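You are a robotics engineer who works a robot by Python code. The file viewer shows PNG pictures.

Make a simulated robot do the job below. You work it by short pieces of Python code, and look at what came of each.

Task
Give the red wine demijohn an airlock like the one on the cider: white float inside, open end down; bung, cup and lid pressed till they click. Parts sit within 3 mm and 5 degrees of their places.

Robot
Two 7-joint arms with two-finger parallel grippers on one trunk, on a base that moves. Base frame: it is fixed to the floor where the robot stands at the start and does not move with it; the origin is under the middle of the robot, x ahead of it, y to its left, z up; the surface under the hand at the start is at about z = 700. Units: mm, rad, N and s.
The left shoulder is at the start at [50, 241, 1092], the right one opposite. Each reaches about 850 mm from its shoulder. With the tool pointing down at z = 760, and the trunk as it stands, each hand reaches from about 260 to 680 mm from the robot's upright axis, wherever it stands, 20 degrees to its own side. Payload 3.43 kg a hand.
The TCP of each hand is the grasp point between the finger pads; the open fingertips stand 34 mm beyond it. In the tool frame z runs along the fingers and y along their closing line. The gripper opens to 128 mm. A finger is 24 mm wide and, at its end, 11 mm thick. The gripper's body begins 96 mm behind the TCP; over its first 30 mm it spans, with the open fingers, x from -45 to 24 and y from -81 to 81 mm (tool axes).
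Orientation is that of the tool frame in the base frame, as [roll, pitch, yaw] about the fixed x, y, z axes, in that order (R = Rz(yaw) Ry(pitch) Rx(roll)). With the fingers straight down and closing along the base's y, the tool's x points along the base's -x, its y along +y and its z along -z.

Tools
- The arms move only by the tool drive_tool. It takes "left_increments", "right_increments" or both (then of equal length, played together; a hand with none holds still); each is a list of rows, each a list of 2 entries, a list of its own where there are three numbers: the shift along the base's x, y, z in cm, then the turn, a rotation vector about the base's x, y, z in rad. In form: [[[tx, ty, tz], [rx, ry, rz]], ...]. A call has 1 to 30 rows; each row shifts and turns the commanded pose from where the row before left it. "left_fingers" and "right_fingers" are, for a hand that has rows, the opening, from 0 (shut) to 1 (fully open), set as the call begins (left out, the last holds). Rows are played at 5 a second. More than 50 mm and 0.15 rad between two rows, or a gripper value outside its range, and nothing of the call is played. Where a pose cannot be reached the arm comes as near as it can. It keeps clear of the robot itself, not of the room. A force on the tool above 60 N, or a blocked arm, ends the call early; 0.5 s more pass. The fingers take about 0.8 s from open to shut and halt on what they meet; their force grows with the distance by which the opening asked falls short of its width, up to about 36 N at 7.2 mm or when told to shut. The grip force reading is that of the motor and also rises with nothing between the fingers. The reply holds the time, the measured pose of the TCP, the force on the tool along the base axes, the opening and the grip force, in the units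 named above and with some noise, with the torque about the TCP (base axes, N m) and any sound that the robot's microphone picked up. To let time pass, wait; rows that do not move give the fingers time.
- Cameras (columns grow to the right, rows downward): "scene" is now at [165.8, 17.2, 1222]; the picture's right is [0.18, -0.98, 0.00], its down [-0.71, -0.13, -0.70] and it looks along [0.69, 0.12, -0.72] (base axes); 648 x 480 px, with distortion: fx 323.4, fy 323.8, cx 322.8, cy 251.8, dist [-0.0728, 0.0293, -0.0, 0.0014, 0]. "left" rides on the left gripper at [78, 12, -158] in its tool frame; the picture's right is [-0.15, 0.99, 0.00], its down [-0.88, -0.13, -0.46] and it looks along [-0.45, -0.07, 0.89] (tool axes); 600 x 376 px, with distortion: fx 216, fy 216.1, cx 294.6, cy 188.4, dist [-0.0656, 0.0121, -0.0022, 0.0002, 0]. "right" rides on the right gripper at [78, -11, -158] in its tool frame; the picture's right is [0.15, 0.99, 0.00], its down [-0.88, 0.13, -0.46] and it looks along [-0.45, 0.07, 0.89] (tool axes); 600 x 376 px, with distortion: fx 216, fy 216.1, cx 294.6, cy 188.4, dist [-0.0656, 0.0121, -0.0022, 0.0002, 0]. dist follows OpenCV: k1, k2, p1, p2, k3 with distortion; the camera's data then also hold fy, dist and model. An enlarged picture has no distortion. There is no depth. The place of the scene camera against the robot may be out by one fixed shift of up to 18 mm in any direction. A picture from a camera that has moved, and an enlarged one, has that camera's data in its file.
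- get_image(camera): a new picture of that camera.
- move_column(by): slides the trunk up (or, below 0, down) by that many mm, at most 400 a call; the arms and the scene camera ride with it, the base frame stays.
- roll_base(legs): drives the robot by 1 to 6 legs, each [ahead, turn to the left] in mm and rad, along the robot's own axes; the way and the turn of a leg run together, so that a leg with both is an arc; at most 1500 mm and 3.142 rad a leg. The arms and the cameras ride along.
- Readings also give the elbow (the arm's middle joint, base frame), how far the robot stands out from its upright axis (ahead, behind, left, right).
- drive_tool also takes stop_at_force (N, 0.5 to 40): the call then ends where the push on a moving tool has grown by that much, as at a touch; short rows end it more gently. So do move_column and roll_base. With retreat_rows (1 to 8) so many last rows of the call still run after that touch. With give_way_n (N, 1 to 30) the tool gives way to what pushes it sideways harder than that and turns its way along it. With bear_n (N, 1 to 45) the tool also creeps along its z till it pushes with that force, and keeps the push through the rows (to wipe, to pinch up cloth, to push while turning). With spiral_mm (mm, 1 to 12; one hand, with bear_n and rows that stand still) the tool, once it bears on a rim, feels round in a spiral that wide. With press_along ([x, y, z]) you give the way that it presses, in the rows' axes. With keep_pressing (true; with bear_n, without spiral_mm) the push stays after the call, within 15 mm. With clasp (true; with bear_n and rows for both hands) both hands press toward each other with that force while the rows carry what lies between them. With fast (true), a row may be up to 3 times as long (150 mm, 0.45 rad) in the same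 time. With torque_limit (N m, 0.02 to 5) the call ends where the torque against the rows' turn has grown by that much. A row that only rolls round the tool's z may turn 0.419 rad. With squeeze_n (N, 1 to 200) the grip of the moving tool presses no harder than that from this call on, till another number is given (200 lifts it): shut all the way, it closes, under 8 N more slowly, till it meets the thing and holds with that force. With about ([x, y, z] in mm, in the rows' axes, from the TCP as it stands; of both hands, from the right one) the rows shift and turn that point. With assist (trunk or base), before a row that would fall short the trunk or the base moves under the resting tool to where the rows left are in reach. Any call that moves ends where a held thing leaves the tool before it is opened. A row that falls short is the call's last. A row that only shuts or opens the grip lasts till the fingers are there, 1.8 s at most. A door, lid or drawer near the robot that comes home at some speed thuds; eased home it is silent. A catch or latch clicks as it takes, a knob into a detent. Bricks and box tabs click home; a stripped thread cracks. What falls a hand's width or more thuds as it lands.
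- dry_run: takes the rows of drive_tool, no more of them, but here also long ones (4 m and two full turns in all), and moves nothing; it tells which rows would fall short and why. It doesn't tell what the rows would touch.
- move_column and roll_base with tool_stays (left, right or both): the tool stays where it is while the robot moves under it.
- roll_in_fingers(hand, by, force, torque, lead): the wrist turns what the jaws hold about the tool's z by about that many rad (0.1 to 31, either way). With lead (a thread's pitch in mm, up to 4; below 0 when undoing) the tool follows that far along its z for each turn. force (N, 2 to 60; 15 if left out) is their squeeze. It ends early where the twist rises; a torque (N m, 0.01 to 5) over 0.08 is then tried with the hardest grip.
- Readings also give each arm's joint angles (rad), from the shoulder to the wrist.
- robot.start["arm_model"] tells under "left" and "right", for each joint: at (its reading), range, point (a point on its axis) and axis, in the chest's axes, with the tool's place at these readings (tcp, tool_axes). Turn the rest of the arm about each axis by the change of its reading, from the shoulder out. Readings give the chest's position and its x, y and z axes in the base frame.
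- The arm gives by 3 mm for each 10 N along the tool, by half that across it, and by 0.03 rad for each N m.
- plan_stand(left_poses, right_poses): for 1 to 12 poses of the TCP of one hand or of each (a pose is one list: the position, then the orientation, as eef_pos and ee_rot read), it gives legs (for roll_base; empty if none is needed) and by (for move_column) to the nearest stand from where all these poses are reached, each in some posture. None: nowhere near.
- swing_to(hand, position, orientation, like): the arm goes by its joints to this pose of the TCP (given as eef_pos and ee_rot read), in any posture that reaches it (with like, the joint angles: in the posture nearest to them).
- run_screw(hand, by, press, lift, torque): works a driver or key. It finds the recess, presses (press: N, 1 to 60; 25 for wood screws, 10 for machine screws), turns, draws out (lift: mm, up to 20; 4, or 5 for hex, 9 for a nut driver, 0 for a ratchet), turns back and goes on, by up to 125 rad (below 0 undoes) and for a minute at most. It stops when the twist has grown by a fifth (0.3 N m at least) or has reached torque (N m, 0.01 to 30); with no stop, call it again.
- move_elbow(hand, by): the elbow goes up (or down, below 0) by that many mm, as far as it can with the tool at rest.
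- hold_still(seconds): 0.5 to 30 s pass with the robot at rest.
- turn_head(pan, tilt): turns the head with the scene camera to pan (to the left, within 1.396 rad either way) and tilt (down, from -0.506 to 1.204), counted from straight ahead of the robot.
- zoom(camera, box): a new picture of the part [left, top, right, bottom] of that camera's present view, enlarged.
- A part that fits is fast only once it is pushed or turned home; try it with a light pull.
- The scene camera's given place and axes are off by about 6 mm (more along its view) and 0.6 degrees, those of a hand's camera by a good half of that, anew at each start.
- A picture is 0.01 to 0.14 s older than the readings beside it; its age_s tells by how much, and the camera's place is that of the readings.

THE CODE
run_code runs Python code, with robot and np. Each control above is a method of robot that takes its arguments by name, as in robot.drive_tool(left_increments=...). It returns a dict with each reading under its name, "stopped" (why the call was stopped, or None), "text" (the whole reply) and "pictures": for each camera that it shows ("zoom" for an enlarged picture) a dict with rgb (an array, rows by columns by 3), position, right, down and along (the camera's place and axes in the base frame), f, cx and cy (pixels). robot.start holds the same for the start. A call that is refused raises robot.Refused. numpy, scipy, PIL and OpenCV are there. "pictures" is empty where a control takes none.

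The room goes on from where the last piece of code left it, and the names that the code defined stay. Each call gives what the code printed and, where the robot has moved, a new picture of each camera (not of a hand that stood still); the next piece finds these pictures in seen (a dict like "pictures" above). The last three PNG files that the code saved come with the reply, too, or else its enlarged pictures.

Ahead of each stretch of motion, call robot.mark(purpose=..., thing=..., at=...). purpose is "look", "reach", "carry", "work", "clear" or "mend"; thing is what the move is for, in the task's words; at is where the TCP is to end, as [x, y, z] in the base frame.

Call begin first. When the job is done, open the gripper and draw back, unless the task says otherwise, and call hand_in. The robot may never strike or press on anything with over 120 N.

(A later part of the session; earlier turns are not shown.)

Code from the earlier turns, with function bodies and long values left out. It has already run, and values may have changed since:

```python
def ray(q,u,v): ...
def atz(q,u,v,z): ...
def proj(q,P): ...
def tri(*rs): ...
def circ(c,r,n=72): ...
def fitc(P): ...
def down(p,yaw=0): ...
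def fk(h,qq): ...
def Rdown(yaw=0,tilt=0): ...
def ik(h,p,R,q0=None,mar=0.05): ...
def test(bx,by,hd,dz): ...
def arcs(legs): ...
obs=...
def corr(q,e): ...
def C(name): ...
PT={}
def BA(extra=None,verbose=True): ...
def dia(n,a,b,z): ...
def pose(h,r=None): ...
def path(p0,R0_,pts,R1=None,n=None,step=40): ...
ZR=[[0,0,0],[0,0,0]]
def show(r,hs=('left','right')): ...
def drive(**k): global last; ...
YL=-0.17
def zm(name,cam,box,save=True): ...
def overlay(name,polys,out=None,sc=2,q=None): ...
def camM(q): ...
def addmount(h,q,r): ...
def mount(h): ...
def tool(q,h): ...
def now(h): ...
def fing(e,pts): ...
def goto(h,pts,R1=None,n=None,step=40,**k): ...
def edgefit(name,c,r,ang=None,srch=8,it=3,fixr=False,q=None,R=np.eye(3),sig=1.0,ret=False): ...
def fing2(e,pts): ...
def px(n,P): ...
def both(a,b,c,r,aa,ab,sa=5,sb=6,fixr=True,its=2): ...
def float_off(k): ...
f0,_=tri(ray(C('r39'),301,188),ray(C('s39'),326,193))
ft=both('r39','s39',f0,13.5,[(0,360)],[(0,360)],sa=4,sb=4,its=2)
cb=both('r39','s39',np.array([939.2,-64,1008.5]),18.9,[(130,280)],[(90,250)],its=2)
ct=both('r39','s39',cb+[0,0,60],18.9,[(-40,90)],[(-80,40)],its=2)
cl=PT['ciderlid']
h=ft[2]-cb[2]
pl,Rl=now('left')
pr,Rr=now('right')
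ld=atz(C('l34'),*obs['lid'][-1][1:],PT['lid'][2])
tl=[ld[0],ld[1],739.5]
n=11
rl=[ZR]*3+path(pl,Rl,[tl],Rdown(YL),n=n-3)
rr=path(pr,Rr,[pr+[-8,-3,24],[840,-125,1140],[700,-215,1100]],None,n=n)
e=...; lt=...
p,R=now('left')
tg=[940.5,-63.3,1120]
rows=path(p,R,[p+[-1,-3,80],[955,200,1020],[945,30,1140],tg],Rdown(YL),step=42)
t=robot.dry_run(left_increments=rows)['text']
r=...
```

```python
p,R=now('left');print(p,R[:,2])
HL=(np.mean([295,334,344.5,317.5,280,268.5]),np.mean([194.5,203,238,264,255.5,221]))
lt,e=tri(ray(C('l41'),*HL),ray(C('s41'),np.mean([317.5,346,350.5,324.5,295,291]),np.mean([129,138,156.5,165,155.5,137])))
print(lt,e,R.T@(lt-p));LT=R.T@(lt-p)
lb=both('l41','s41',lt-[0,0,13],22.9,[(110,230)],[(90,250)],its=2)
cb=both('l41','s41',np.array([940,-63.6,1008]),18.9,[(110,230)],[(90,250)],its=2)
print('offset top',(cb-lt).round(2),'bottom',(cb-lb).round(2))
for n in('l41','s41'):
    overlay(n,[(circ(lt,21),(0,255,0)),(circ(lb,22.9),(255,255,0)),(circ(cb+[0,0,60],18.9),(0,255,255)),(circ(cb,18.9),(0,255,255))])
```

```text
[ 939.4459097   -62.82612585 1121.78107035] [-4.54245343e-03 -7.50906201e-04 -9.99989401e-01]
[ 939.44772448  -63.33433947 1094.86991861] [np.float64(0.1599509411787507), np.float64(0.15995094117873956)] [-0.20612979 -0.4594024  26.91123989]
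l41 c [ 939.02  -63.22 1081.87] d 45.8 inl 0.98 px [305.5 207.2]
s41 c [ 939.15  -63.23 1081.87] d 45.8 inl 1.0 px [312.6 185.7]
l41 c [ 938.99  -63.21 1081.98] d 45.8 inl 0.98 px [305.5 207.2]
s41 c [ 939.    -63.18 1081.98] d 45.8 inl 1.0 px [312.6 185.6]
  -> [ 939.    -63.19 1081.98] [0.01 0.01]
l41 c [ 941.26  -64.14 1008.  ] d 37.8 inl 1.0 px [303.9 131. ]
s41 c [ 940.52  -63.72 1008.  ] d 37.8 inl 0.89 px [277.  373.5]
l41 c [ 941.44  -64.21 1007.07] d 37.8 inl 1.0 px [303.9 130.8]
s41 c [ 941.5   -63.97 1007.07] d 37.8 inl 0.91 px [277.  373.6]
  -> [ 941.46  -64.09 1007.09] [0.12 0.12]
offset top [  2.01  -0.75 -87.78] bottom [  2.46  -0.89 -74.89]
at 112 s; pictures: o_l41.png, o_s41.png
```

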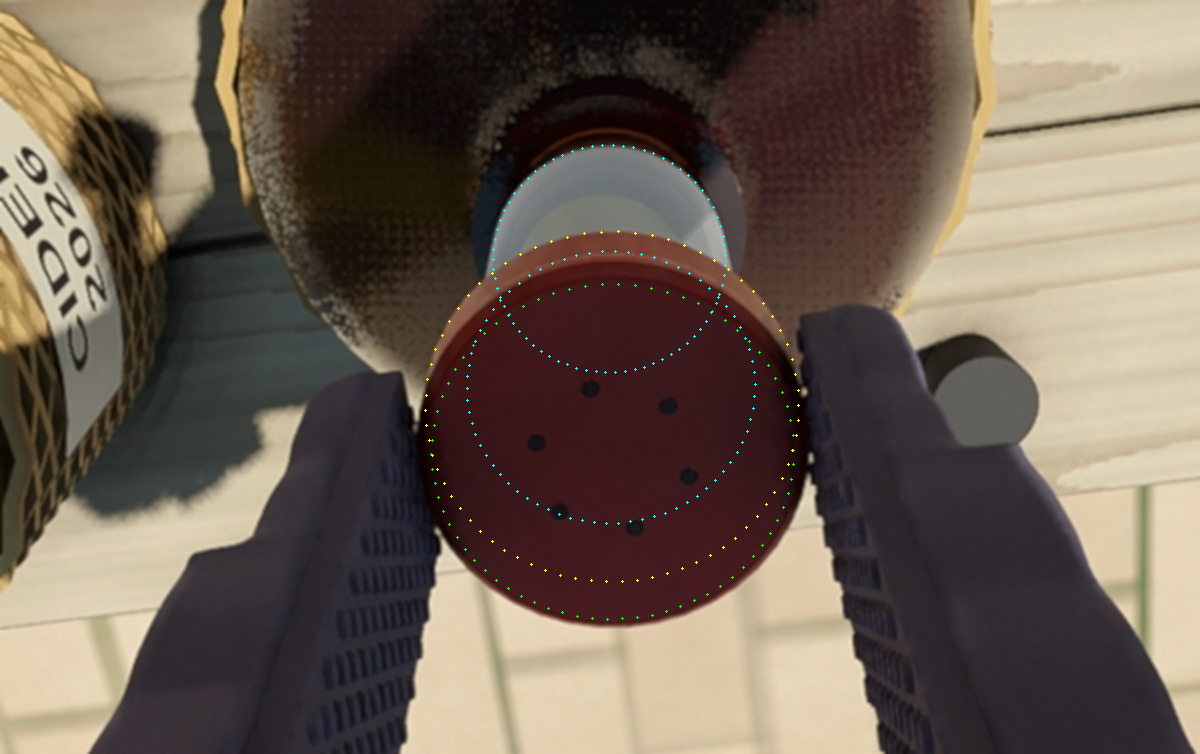

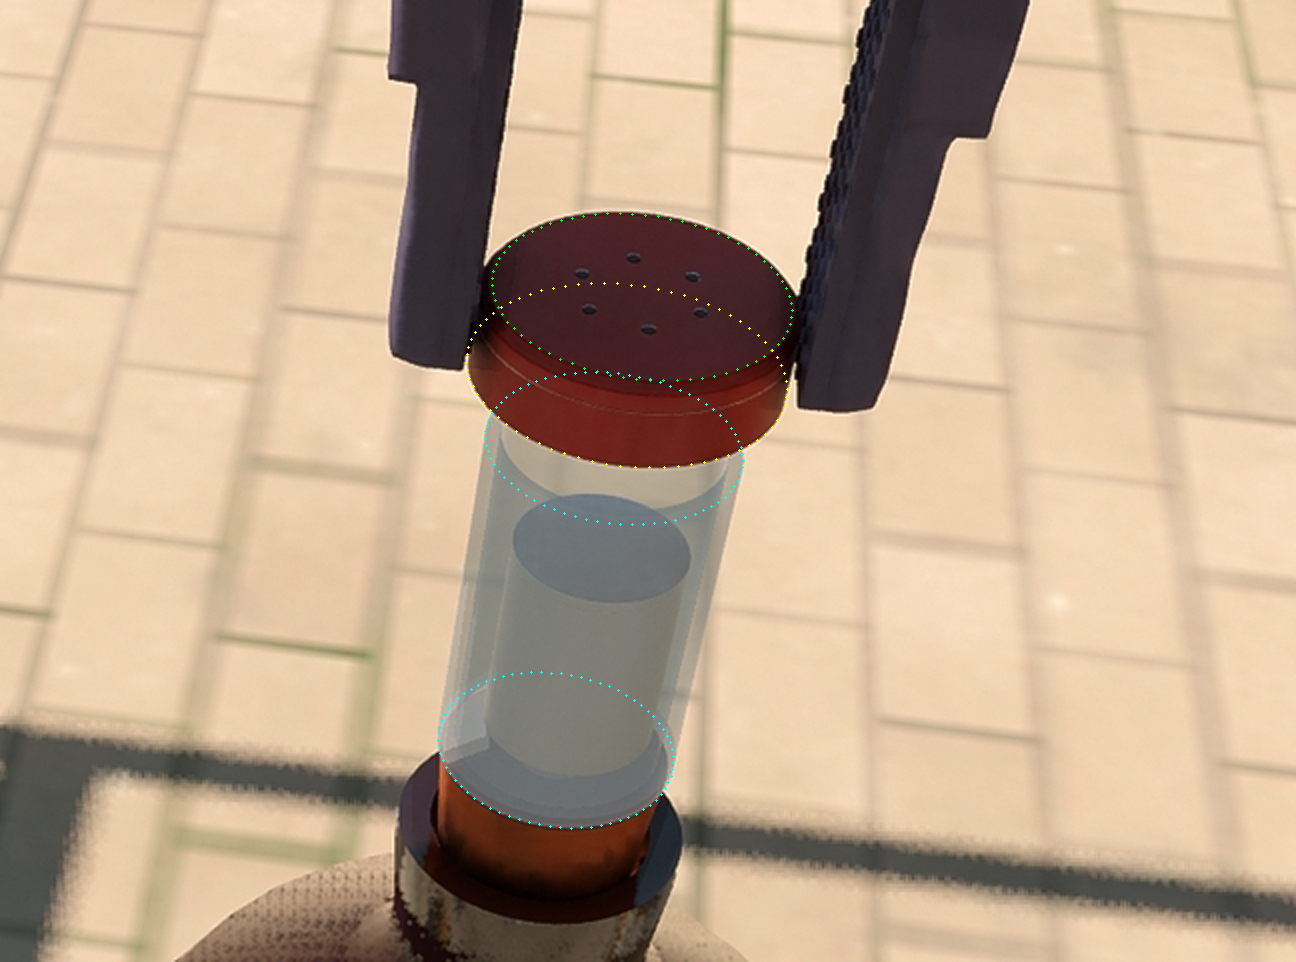

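```python
robot.mark(purpose='carry',thing='lid',at=[940.5,-62.5,1100])
r=drive(left_increments=[[[0.065,-0.023,-0.39],[0,0,0]]]*3)
def lid_off(k):
    zm(f'l{k}','left',[245,115,345,210],save=False);zm(f's{k}','scene',[350,165,430,255])
    p,R=now('left')
    lb=both(f'l{k}',f's{k}',p+R@(LT+[0.4,0,12.9]),22.9,[(110,230)],[(90,250)],its=2)
    cb=both(f'l{k}',f's{k}',np.array([940.8,-63.8,1007.5]),18.9,[(120,220)],[(90,250)],its=2)
    print('offset',(cb-lb).round(2),'gap',lb[2]-cb[2]-60);return cb-lb
d=lid_off(42)
```

```text
t 113.1 stopped: None
left [942.3, -63.5, 1109.2] [-3.14, -0.005, 2.97] F [0.1, 0.1, 0.1] T [-0.02, 0.01, -0.01] w 45.0 g 13.8 elbow [777.9, 183.7, 1295.0] q [1.836, -0.049, -1.583, 0.824, 1.789, -1.733, 0.878]
  > left joints allow a turn about the tool's z of: [3.84, -2.094]
chest [401.9, 36.2, 1212.0]
l42 c [ 941.51  -62.87 1069.82] d 45.8 inl 0.98 px [305.5 207.3]
s42 c [ 943.11  -63.96 1069.82] d 45.8 inl 0.98 px [333.  181.4]
l42 c [ 941.1   -62.69 1071.52] d 45.8 inl 1.0 px [305.7 208.1]
s42 c [ 940.9   -63.39 1071.52] d 45.8 inl 0.96 px [333.  181.1]
  -> [ 941.04  -63.05 1071.47] [0.36 0.36]
l42 c [ 940.63  -63.24 1007.5 ] d 37.8 inl 1.0 px [302.6 131.9]
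s42 c [ 941.12  -63.88 1007.5 ] d 37.8 inl 0.93 px [299.9 361.4]
l42 c [ 940.49  -63.17 1008.2 ] d 37.8 inl 1.0 px [302.7 132.1]
s42 c [ 940.39  -63.7  1008.2 ] d 37.8 inl 0.93 px [299.9 361.3]
  -> [ 940.43  -63.43 1008.22] [0.27 0.27]
offset [ -0.61  -0.38 -63.26] gap 3.2558876632074316
at 113 s; pictures: scene, left, z_s42.png
```

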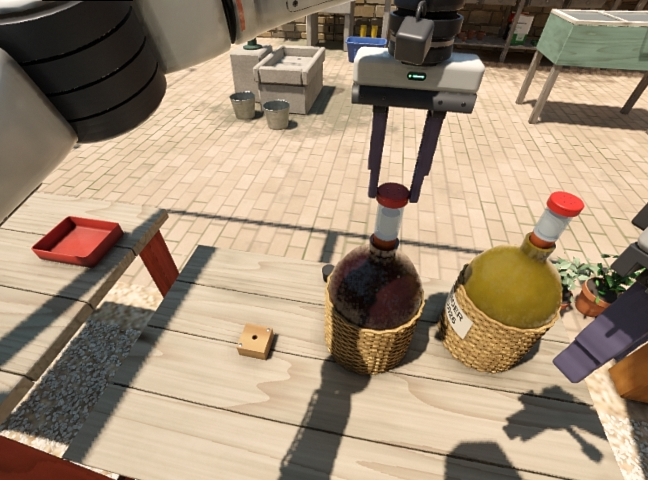

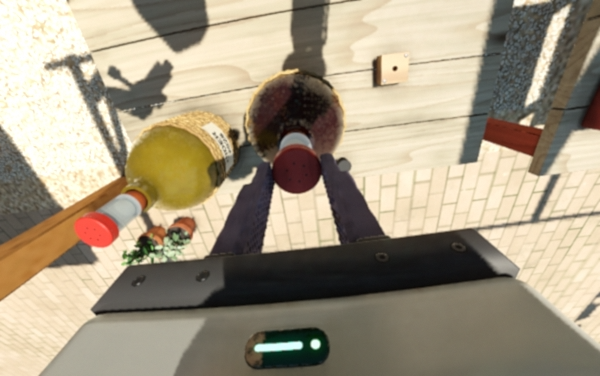

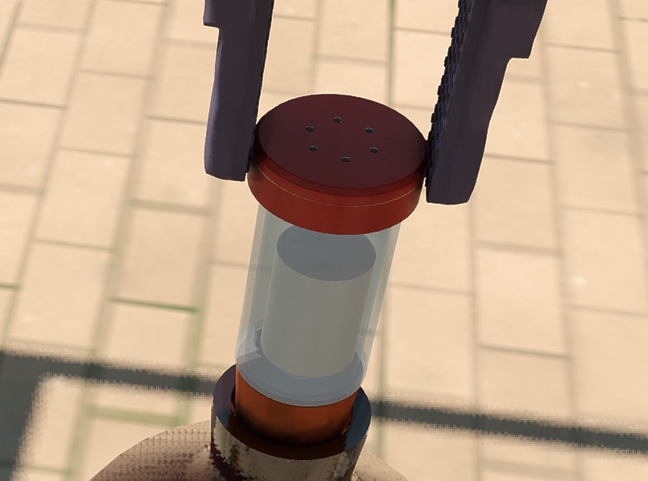

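```python
r=drive(left_increments=[[[-0.02,-0.013,-0.15],[0,0,0]]]*2+[[[0,0,-0.15],[0,0,0]]]*3,stop_at_force=3)
d=lid_off(43)
```

```text
t 114.5 stopped: None
left [939.5, -64.6, 1102.5] [-3.14, -0.004, 2.97] F [-0.4, -0.9, -0.1] T [0.0, -0.03, 0.04] w 45.0 g 14.9 elbow [779.2, 185.7, 1291.3] q [1.822, -0.04, -1.585, 0.845, 1.782, -1.719, 0.89]
  > left joints allow a turn about the tool's z of: [3.84, -2.094]
chest [401.9, 36.1, 1212.0]
l43 c [ 941.41  -63.77 1061.44] d 45.8 inl 0.95 px [305.6 207.2]
s43 c [ 942.81  -64.41 1061.44] d 45.8 inl 0.98 px [330.1 207.7]
l43 c [ 941.05  -63.65 1062.94] d 45.8 inl 0.95 px [305.6 208. ]
s43 c [ 940.95  -63.91 1062.94] d 45.8 inl 0.98 px [330.  207.4]
  -> [ 941.04  -63.79 1062.89] [0.14 0.14]
l43 c [ 941.31  -63.54 1007.5 ] d 37.8 inl 1.0 px [305.3 141.4]
s43 c [ 941.17  -63.8  1007.5 ] d 37.8 inl 0.93 px [299.8 361.4]
l43 c [ 941.33  -63.55 1007.4 ] d 37.8 inl 1.0 px [305.3 141.3]
s43 c [ 941.27  -63.83 1007.4 ] d 37.8 inl 0.94 px [299.8 361.4]
  -> [ 941.3   -63.69 1007.41] [0.14 0.14]
offset [  0.25   0.1  -55.48] gap -4.520363941576306
at 115 s; pictures: scene, left, z_s43.png
```

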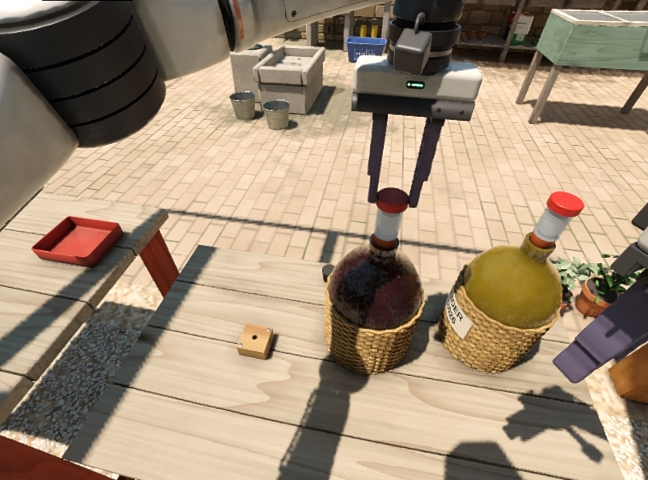

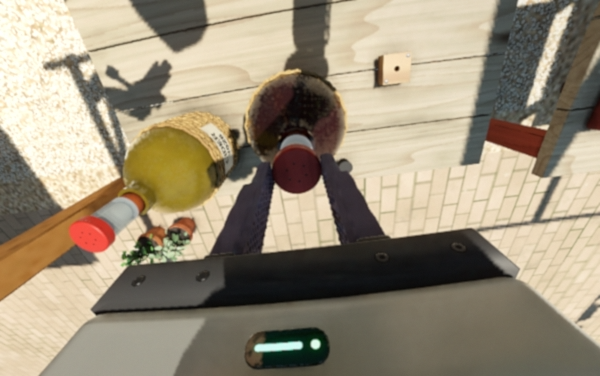

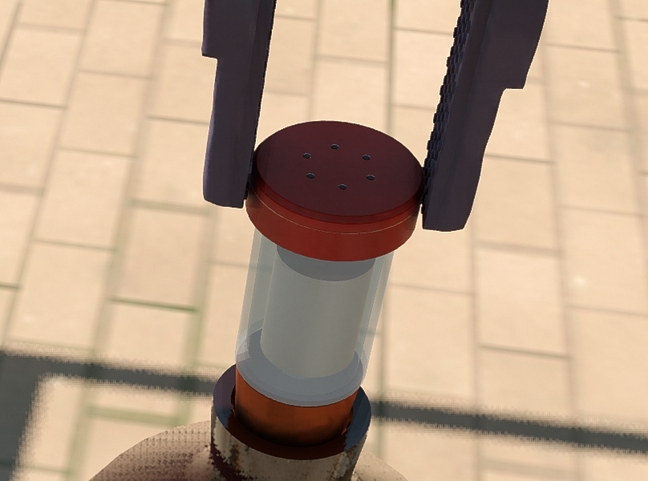

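```python
robot.mark(purpose='work',thing='lid',at=[940,-64,1114])
r=drive(left_increments=[ZR]*3+[[[0,0,0.6],[0,0,0]]]*2,left_fingers=0.42)
zm('l44','left',[245,115,345,210]);zm('s44','scene',[350,165,430,255])
p,R=now('left')
lb=both('l44','s44',np.array([941,-63.7,1060]),22.9,[(110,230)],[(90,250)],sa=7,sb=8,its=2)
cb=both('l44','s44',np.array([940.8,-63.8,1007.5]),18.9,[(120,220)],[(90,250)],its=2)
print((lb-cb).round(2),'lid top in tool',R.T@(lb+[0,0,13]-p))
```

```text
t 116.1 stopped: None
left [940.3, -63.4, 1113.8] [-3.138, -0.005, 2.97] F [-0.8, 0.1, -1.0] T [0.03, 0.0, -0.02] w 54.1 g 0.1 elbow [777.2, 183.1, 1292.7] q [1.838, -0.052, -1.574, 0.812, 1.784, -1.742, 0.873]
  > left joints allow a turn about the tool's z of: [3.84, -2.094]
chest [401.8, 36.1, 1212.0]
l44 c [ 942.17  -64.66 1060.  ] d 45.8 inl 0.98 px [304.5 187.5]
s44 c [ 942.63  -64.29 1060.  ] d 45.8 inl 0.98 px [328.7 212.2]
l44 c [ 942.09  -64.63 1060.37] d 45.8 inl 0.98 px [304.5 187.7]
s44 c [ 942.18  -64.16 1060.37] d 45.8 inl 0.96 px [328.7 212.1]
  -> [ 942.14  -64.4  1060.36] [0.24 0.24]
l44 c [ 941.26  -64.35 1007.5 ] d 37.8 inl 1.0 px [304.  127.1]
s44 c [ 941.09  -63.8  1007.5 ] d 37.8 inl 0.93 px [299.7 361.3]
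l44 c [ 941.32  -64.4  1007.18] d 37.8 inl 1.0 px [303.9 127. ]
s44 c [ 941.43  -63.89 1007.18] d 37.8 inl 0.93 px [299.7 361.3]
  -> [ 941.37  -64.14 1007.19] [0.26 0.26]
[ 0.77 -0.26 53.18] lid top in tool [ 0.1398755  -0.37724926 40.913826  ]
at 116 s; pictures: scene, left, z_l44.png, z_s44.png
```

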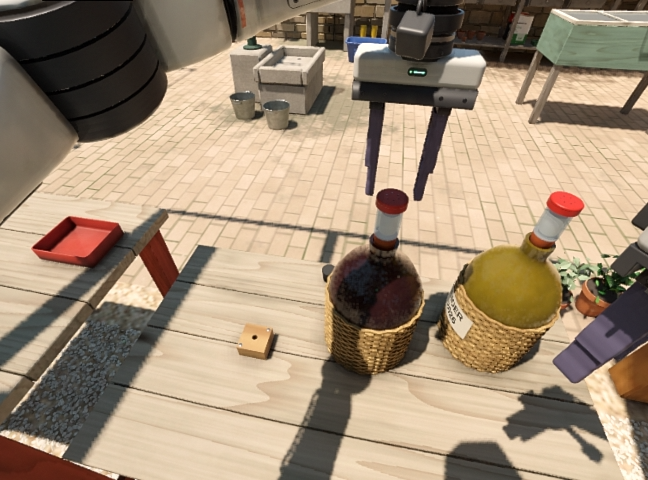

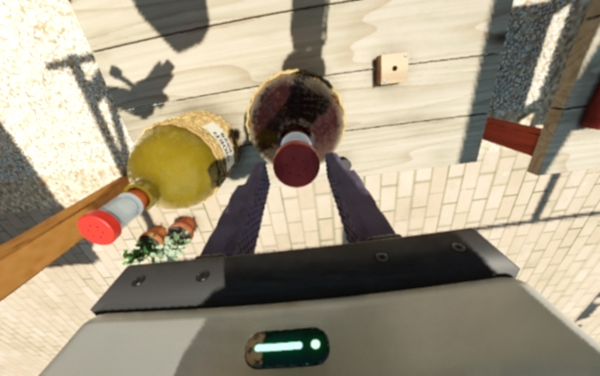

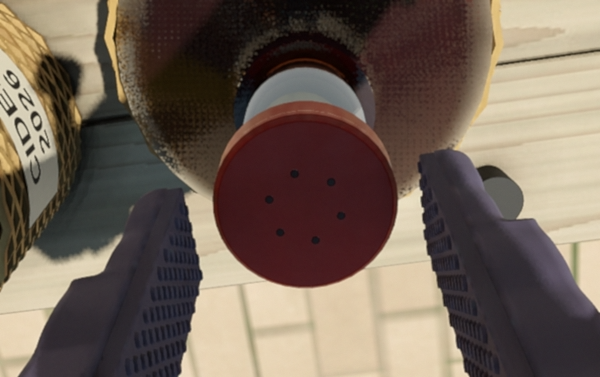

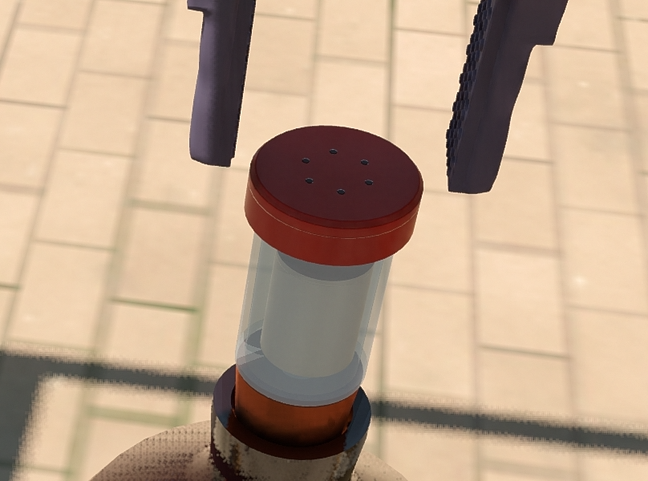

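```python
robot.mark(purpose='work',thing='lid',at=[940,-64,1106])
r=drive(left_increments=[ZR]*3+[[[-0.015,-0.01,-0.2],[0,0,0]]]*2+[[[0,0,-0.08],[0,0,0]]]*5,left_fingers=0.125)
for i in range(5):
    if 'heard' in r['text'] or r['stopped'] or r['left_ft_force'][2]>18:break
    r=drive(left_increments=[[[0,0,-0.06],[0,0,0]]]*5)
zm('s45','scene',[350,165,430,255])
```

```text
t 120.5 stopped: None
left [941.3, -62.9, 1107.8] [-3.138, -0.002, 2.969] F [0.1, 0.8, 5.0] T [0.01, -0.01, -0.04] w 16.1 g 0.0 elbow [776.9, 184.6, 1291.8] q [1.829, -0.045, -1.574, 0.834, 1.777, -1.731, 0.885]
  > left joints allow a turn about the tool's z of: [3.84, -2.094]
chest [401.4, 36.3, 1212.1]
t 121.6 stopped: None
left [941.1, -62.9, 1107.7] [-3.138, 0.0, 2.969] F [0.3, 0.2, 8.8] T [0.04, -0.03, -0.01] w 16.1 g 0.2 elbow [776.9, 184.6, 1291.8] q [1.829, -0.044, -1.573, 0.838, 1.775, -1.73, 0.888]
  > left joints allow a turn about the tool's z of: [3.84, -2.094]
chest [402.1, 37.1, 1212.9]
t 122.8 stopped: None
left [939.5, -63.6, 1106.1] [-3.139, 0.0, 2.968] F [0.0, 0.8, 14.8] T [0.07, 0.08, 0.03] w 16.2 g 0.3 elbow [780.9, 184.2, 1288.4] q [1.826, -0.042, -1.573, 0.841, 1.773, -1.728, 0.888]
  > left joints allow a turn about the tool's z of: [3.84, -2.094]
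  > heard: snap
chest [401.6, 37.2, 1212.9]
at 123 s; pictures: scene, left, z_s45.png
```

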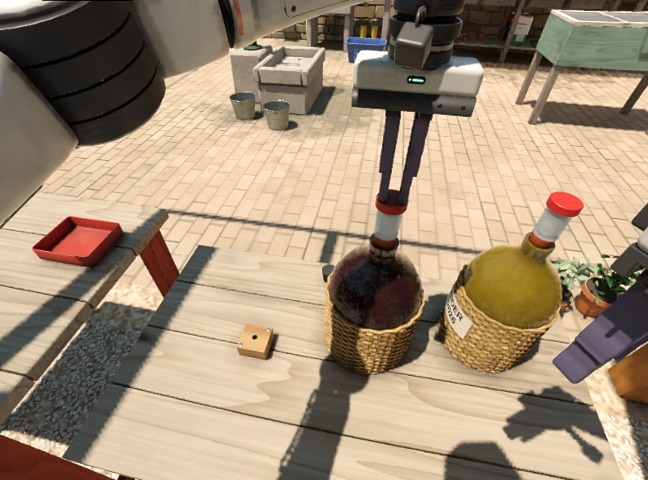

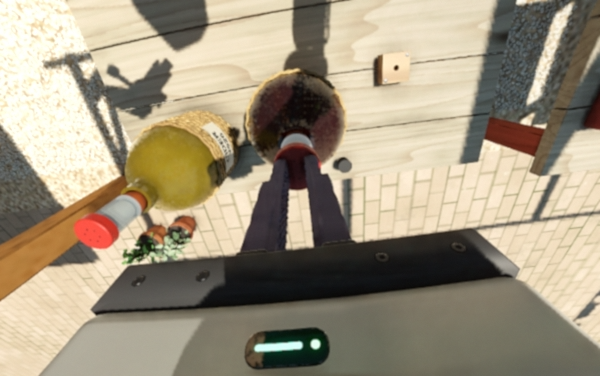

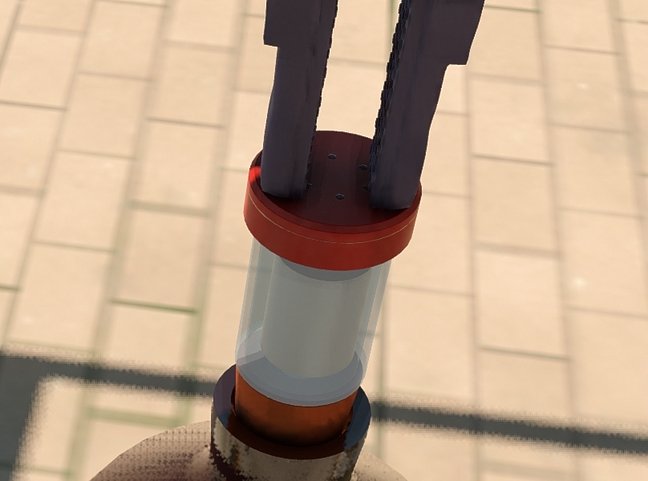

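```python
robot.mark(purpose='clear',thing='lid',at=[770,170,1140])
r=drive(left_increments=[[[0,0,0.4],[0,0,0]],[[0,0,0.8],[0,0,0]],[[0,0,1.4],[0,0,0]]])
p,R=now('left');print(p)
zm('l46','left',[255,115,335,195],save=False);zm('s46','scene',[350,175,430,260],save=False)
rows=path(p,R,[p+[-25,25,14],[770,170,1140]],None,step=42)
r=drive(left_increments=rows,right_increments=[ZR]*len(rows),left_fingers=1.0,right_fingers=1.0)
zm('s47','scene',[350,175,430,260]);zm('s47c','scene',[510,185,600,265]);zm('s47all','scene',[170,170,620,400])
```

```text
t 123.8 stopped: None
left [940.0, -64.0, 1127.0] [-3.139, -0.006, 2.97] F [0.7, 0.5, -1.1] T [0.0, -0.01, 0.0] w 16.1 g 0.0 elbow [776.5, 178.9, 1299.6] q [1.854, -0.065, -1.55, 0.789, 1.778, -1.77, 0.867]
  > left joints allow a turn about the tool's z of: [3.84, -2.094]
chest [402.6, 36.8, 1212.8]
[ 940.75417845  -63.44313694 1126.58828952]
t 126.3 stopped: None
left [768.9, 169.6, 1136.4] [3.141, -0.002, 2.967] F [0.1, 0.9, -0.6] T [0.01, 0.04, -0.02] w 128.0 g 0.1 elbow [723.8, 459.4, 1295.8] q [1.96, 0.871, -1.436, 2.105, 2.018, -1.803, 1.293]
right [702.8, -215.7, 1100.2] [3.136, -0.001, -2.743] F [-0.1, -0.5, -0.2] T [0.02, 0.01, 0.03] w 127.8 g 0.0 elbow [553.7, -471.1, 1300.4] q [2.049, 0.932, -1.653, 2.185, 1.983, -1.653, 0.696]
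  > left joints allow a turn about the tool's z of: [4.363, -1.745]
  > right joints allow a turn about the tool's z of: [2.618, -3.84]
chest [402.1, 36.3, 1212.8]
at 126 s; pictures: scene, right, left, z_s47.png, z_s47c.png, z_s47all.png
```

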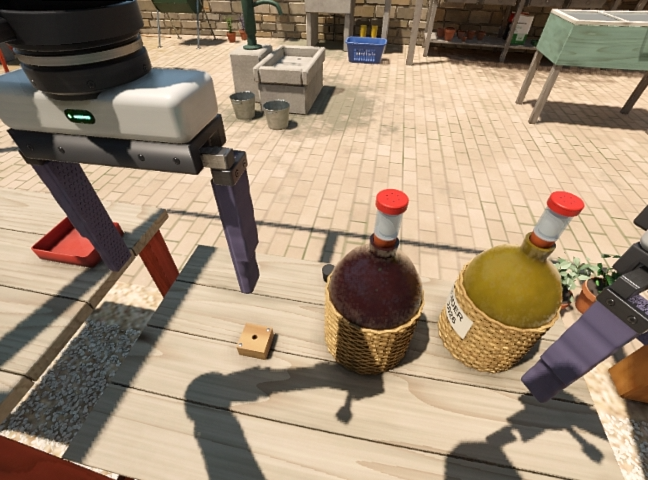

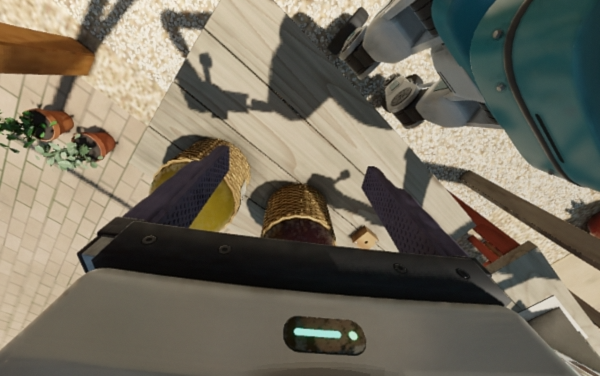

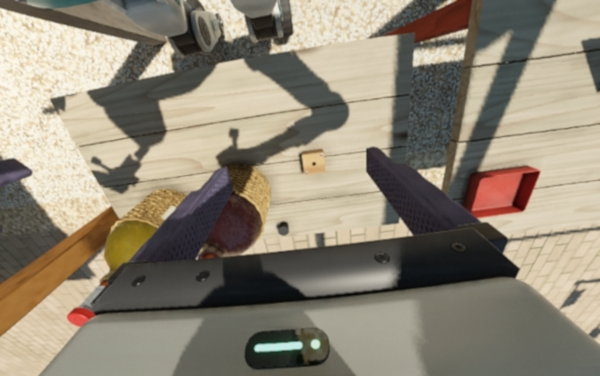

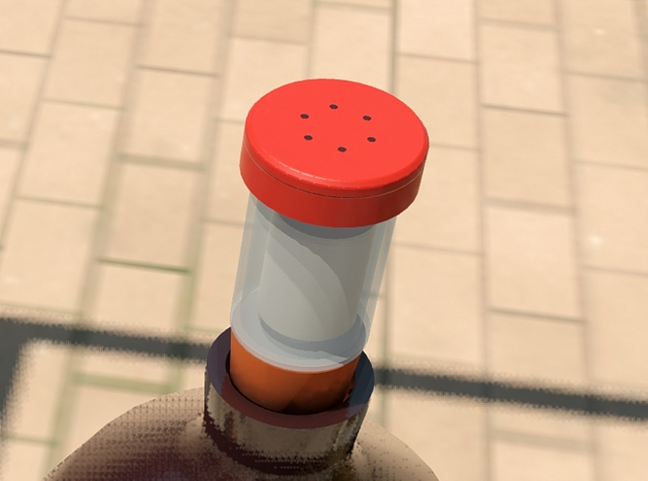

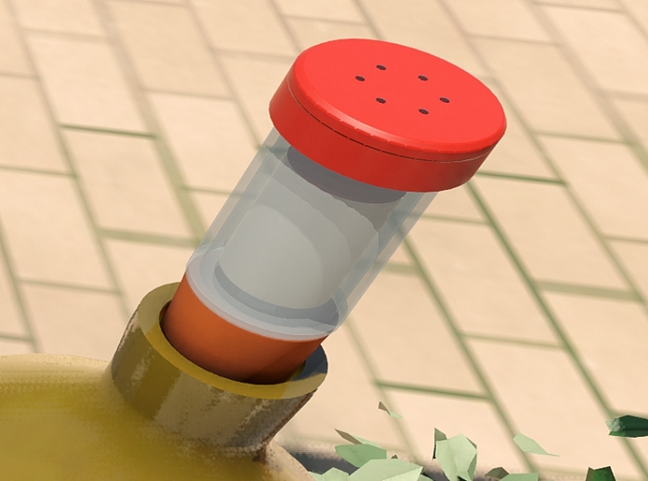

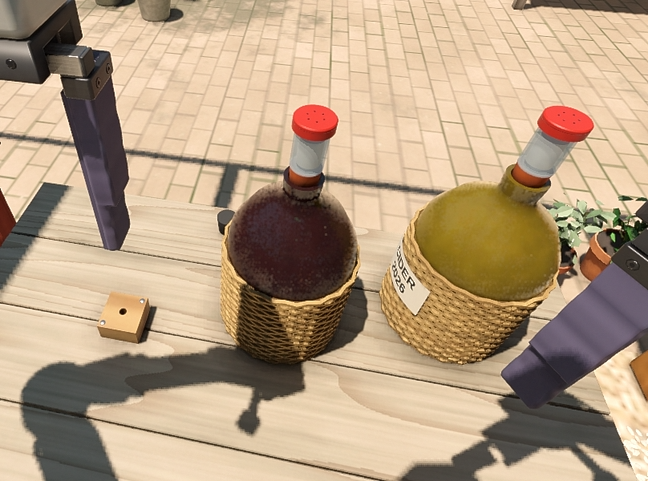

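```python
def stack(n,c0,hole):
    nk,_=edgefit(n,[c0[0],c0[1],991.3],23.4,srch=7,ang=[(80,240)],fixr=True)
    q=C(n);out={}
    def hz(uv):
        o,d=ray(q,*uv);t=((nk[:2]-o[:2])@d[:2])/(d[:2]@d[:2]);P=o+t*d;return round(P[2]-nk[2],1),round(np.linalg.norm(P[:2]-nk[:2]),1)
    out['lid']=hz(hole)
    cb,_=edgefit(n,nk+[0,0,16],18.9,srch=5,ang=[(90,240)],fixr=True);out['cup base']=hz(px(n,cb))
    fb,_=edgefit(n,nk+[0,0,22.3],13.5,srch=5,ang=[(110,220)],fixr=True);out['float base']=hz(px(n,fb))
    print(n,out);overlay(n,[(circ(nk,23.4),(0,255,255)),(circ(nk+[0,0,16],18.9),(255,0,0)),(circ(nk+[0,0,22.3],13.5),(255,255,0)),(circ(nk+[0,0,57],13.5),(0,255,0)),(circ(nk+[0,0,68],22.9),(255,255,255))])
stack('s47',[940.7,-63.9],(np.mean([333.5,367,371.5,342,308,304.5]),np.mean([106.5,118,139.5,149.5,138,116.5])))
stack('s47c',[943,-320],(np.mean([381,423,444.5,423.5,381,360]),np.mean([67.5,78,100,111.5,100.5,78])))
```

```text
s47 c [940.33 -63.69 991.3 ] d 46.8 inl 0.81 px [290.1 369.5]
s47 c [ 941.33  -64.04 1007.3 ] d 37.8 inl 0.92 px [299.1 324.5]
s47 c [ 941.28  -65.02 1013.6 ] d 27.0 inl 1.0 px [306.1 307.3]
s47 {'lid': (np.float64(82.1), np.float64(0.3)), 'cup base': (np.float64(16.9), np.float64(0.1)), 'float base': (np.float64(23.4), np.float64(1.1))}
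s47c c [ 943.02 -318.63  991.3 ] d 46.8 inl 0.89 px [231.3 337.7]
s47c c [ 943.72 -319.55 1007.3 ] d 37.8 inl 0.88 px [263.2 292.1]
s47c c [ 943.96 -319.57 1013.6 ] d 27.0 inl 0.97 px [275.  273.7]
s47c {'lid': (np.float64(82.3), np.float64(0.4)), 'cup base': (np.float64(16.7), np.float64(0.2)), 'float base': (np.float64(23.1), np.float64(0.0))}
at 126 s; pictures: o_s47.png, o_s47c.png
```

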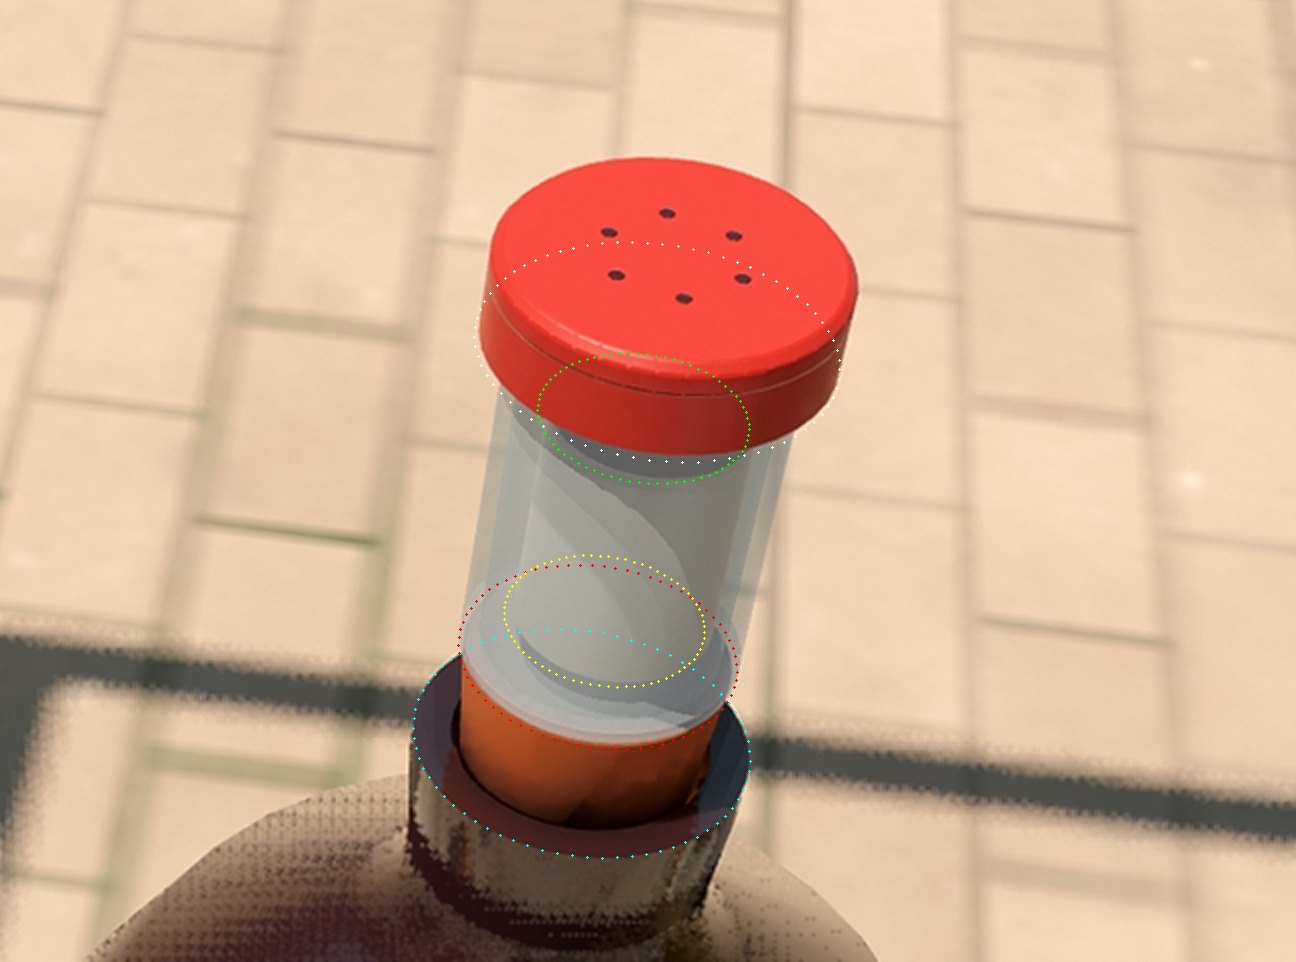

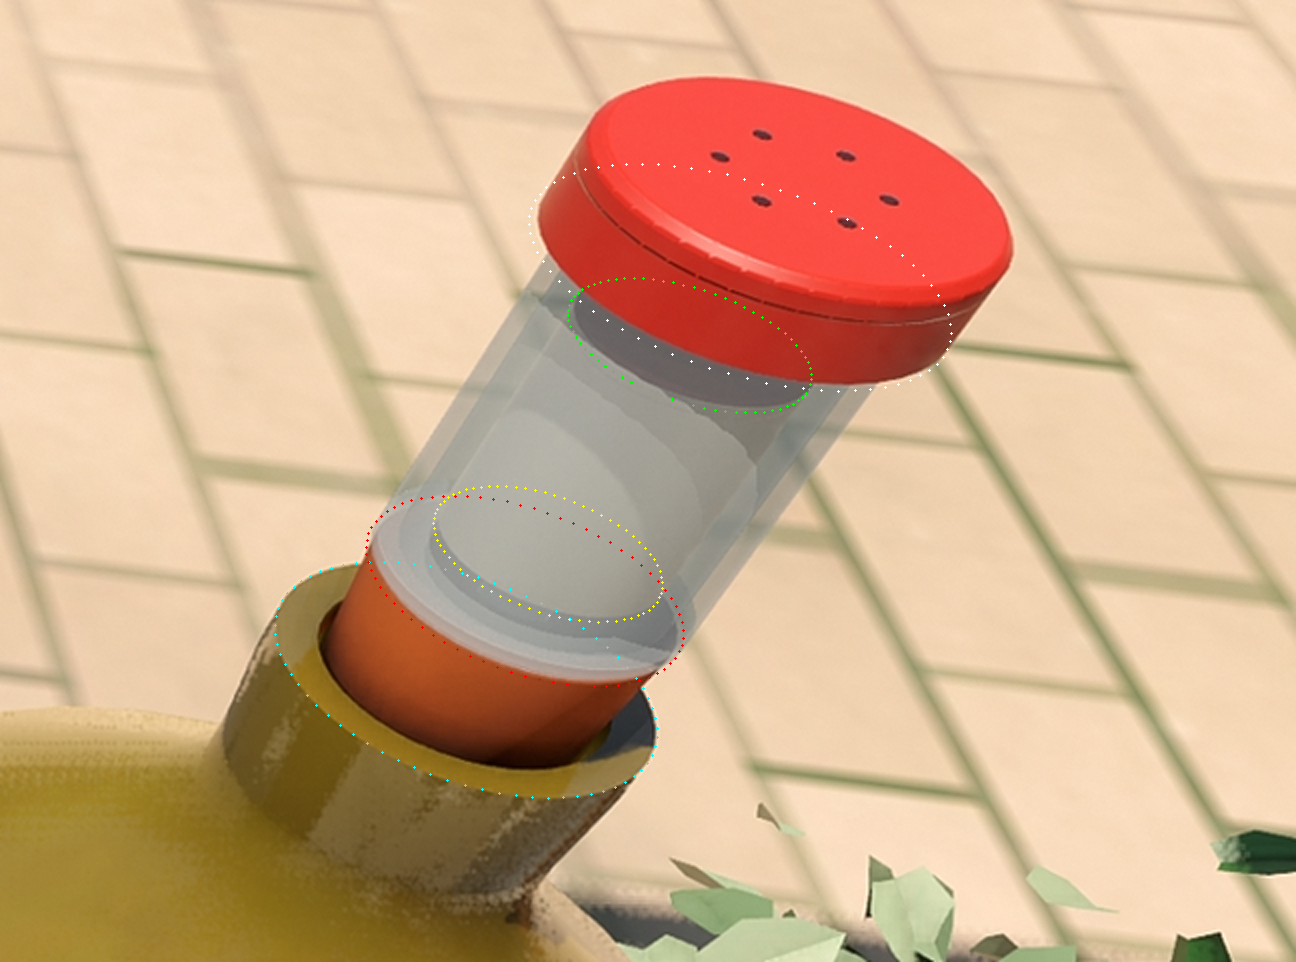

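Request:
hand_in()

```text
Handed in.
```

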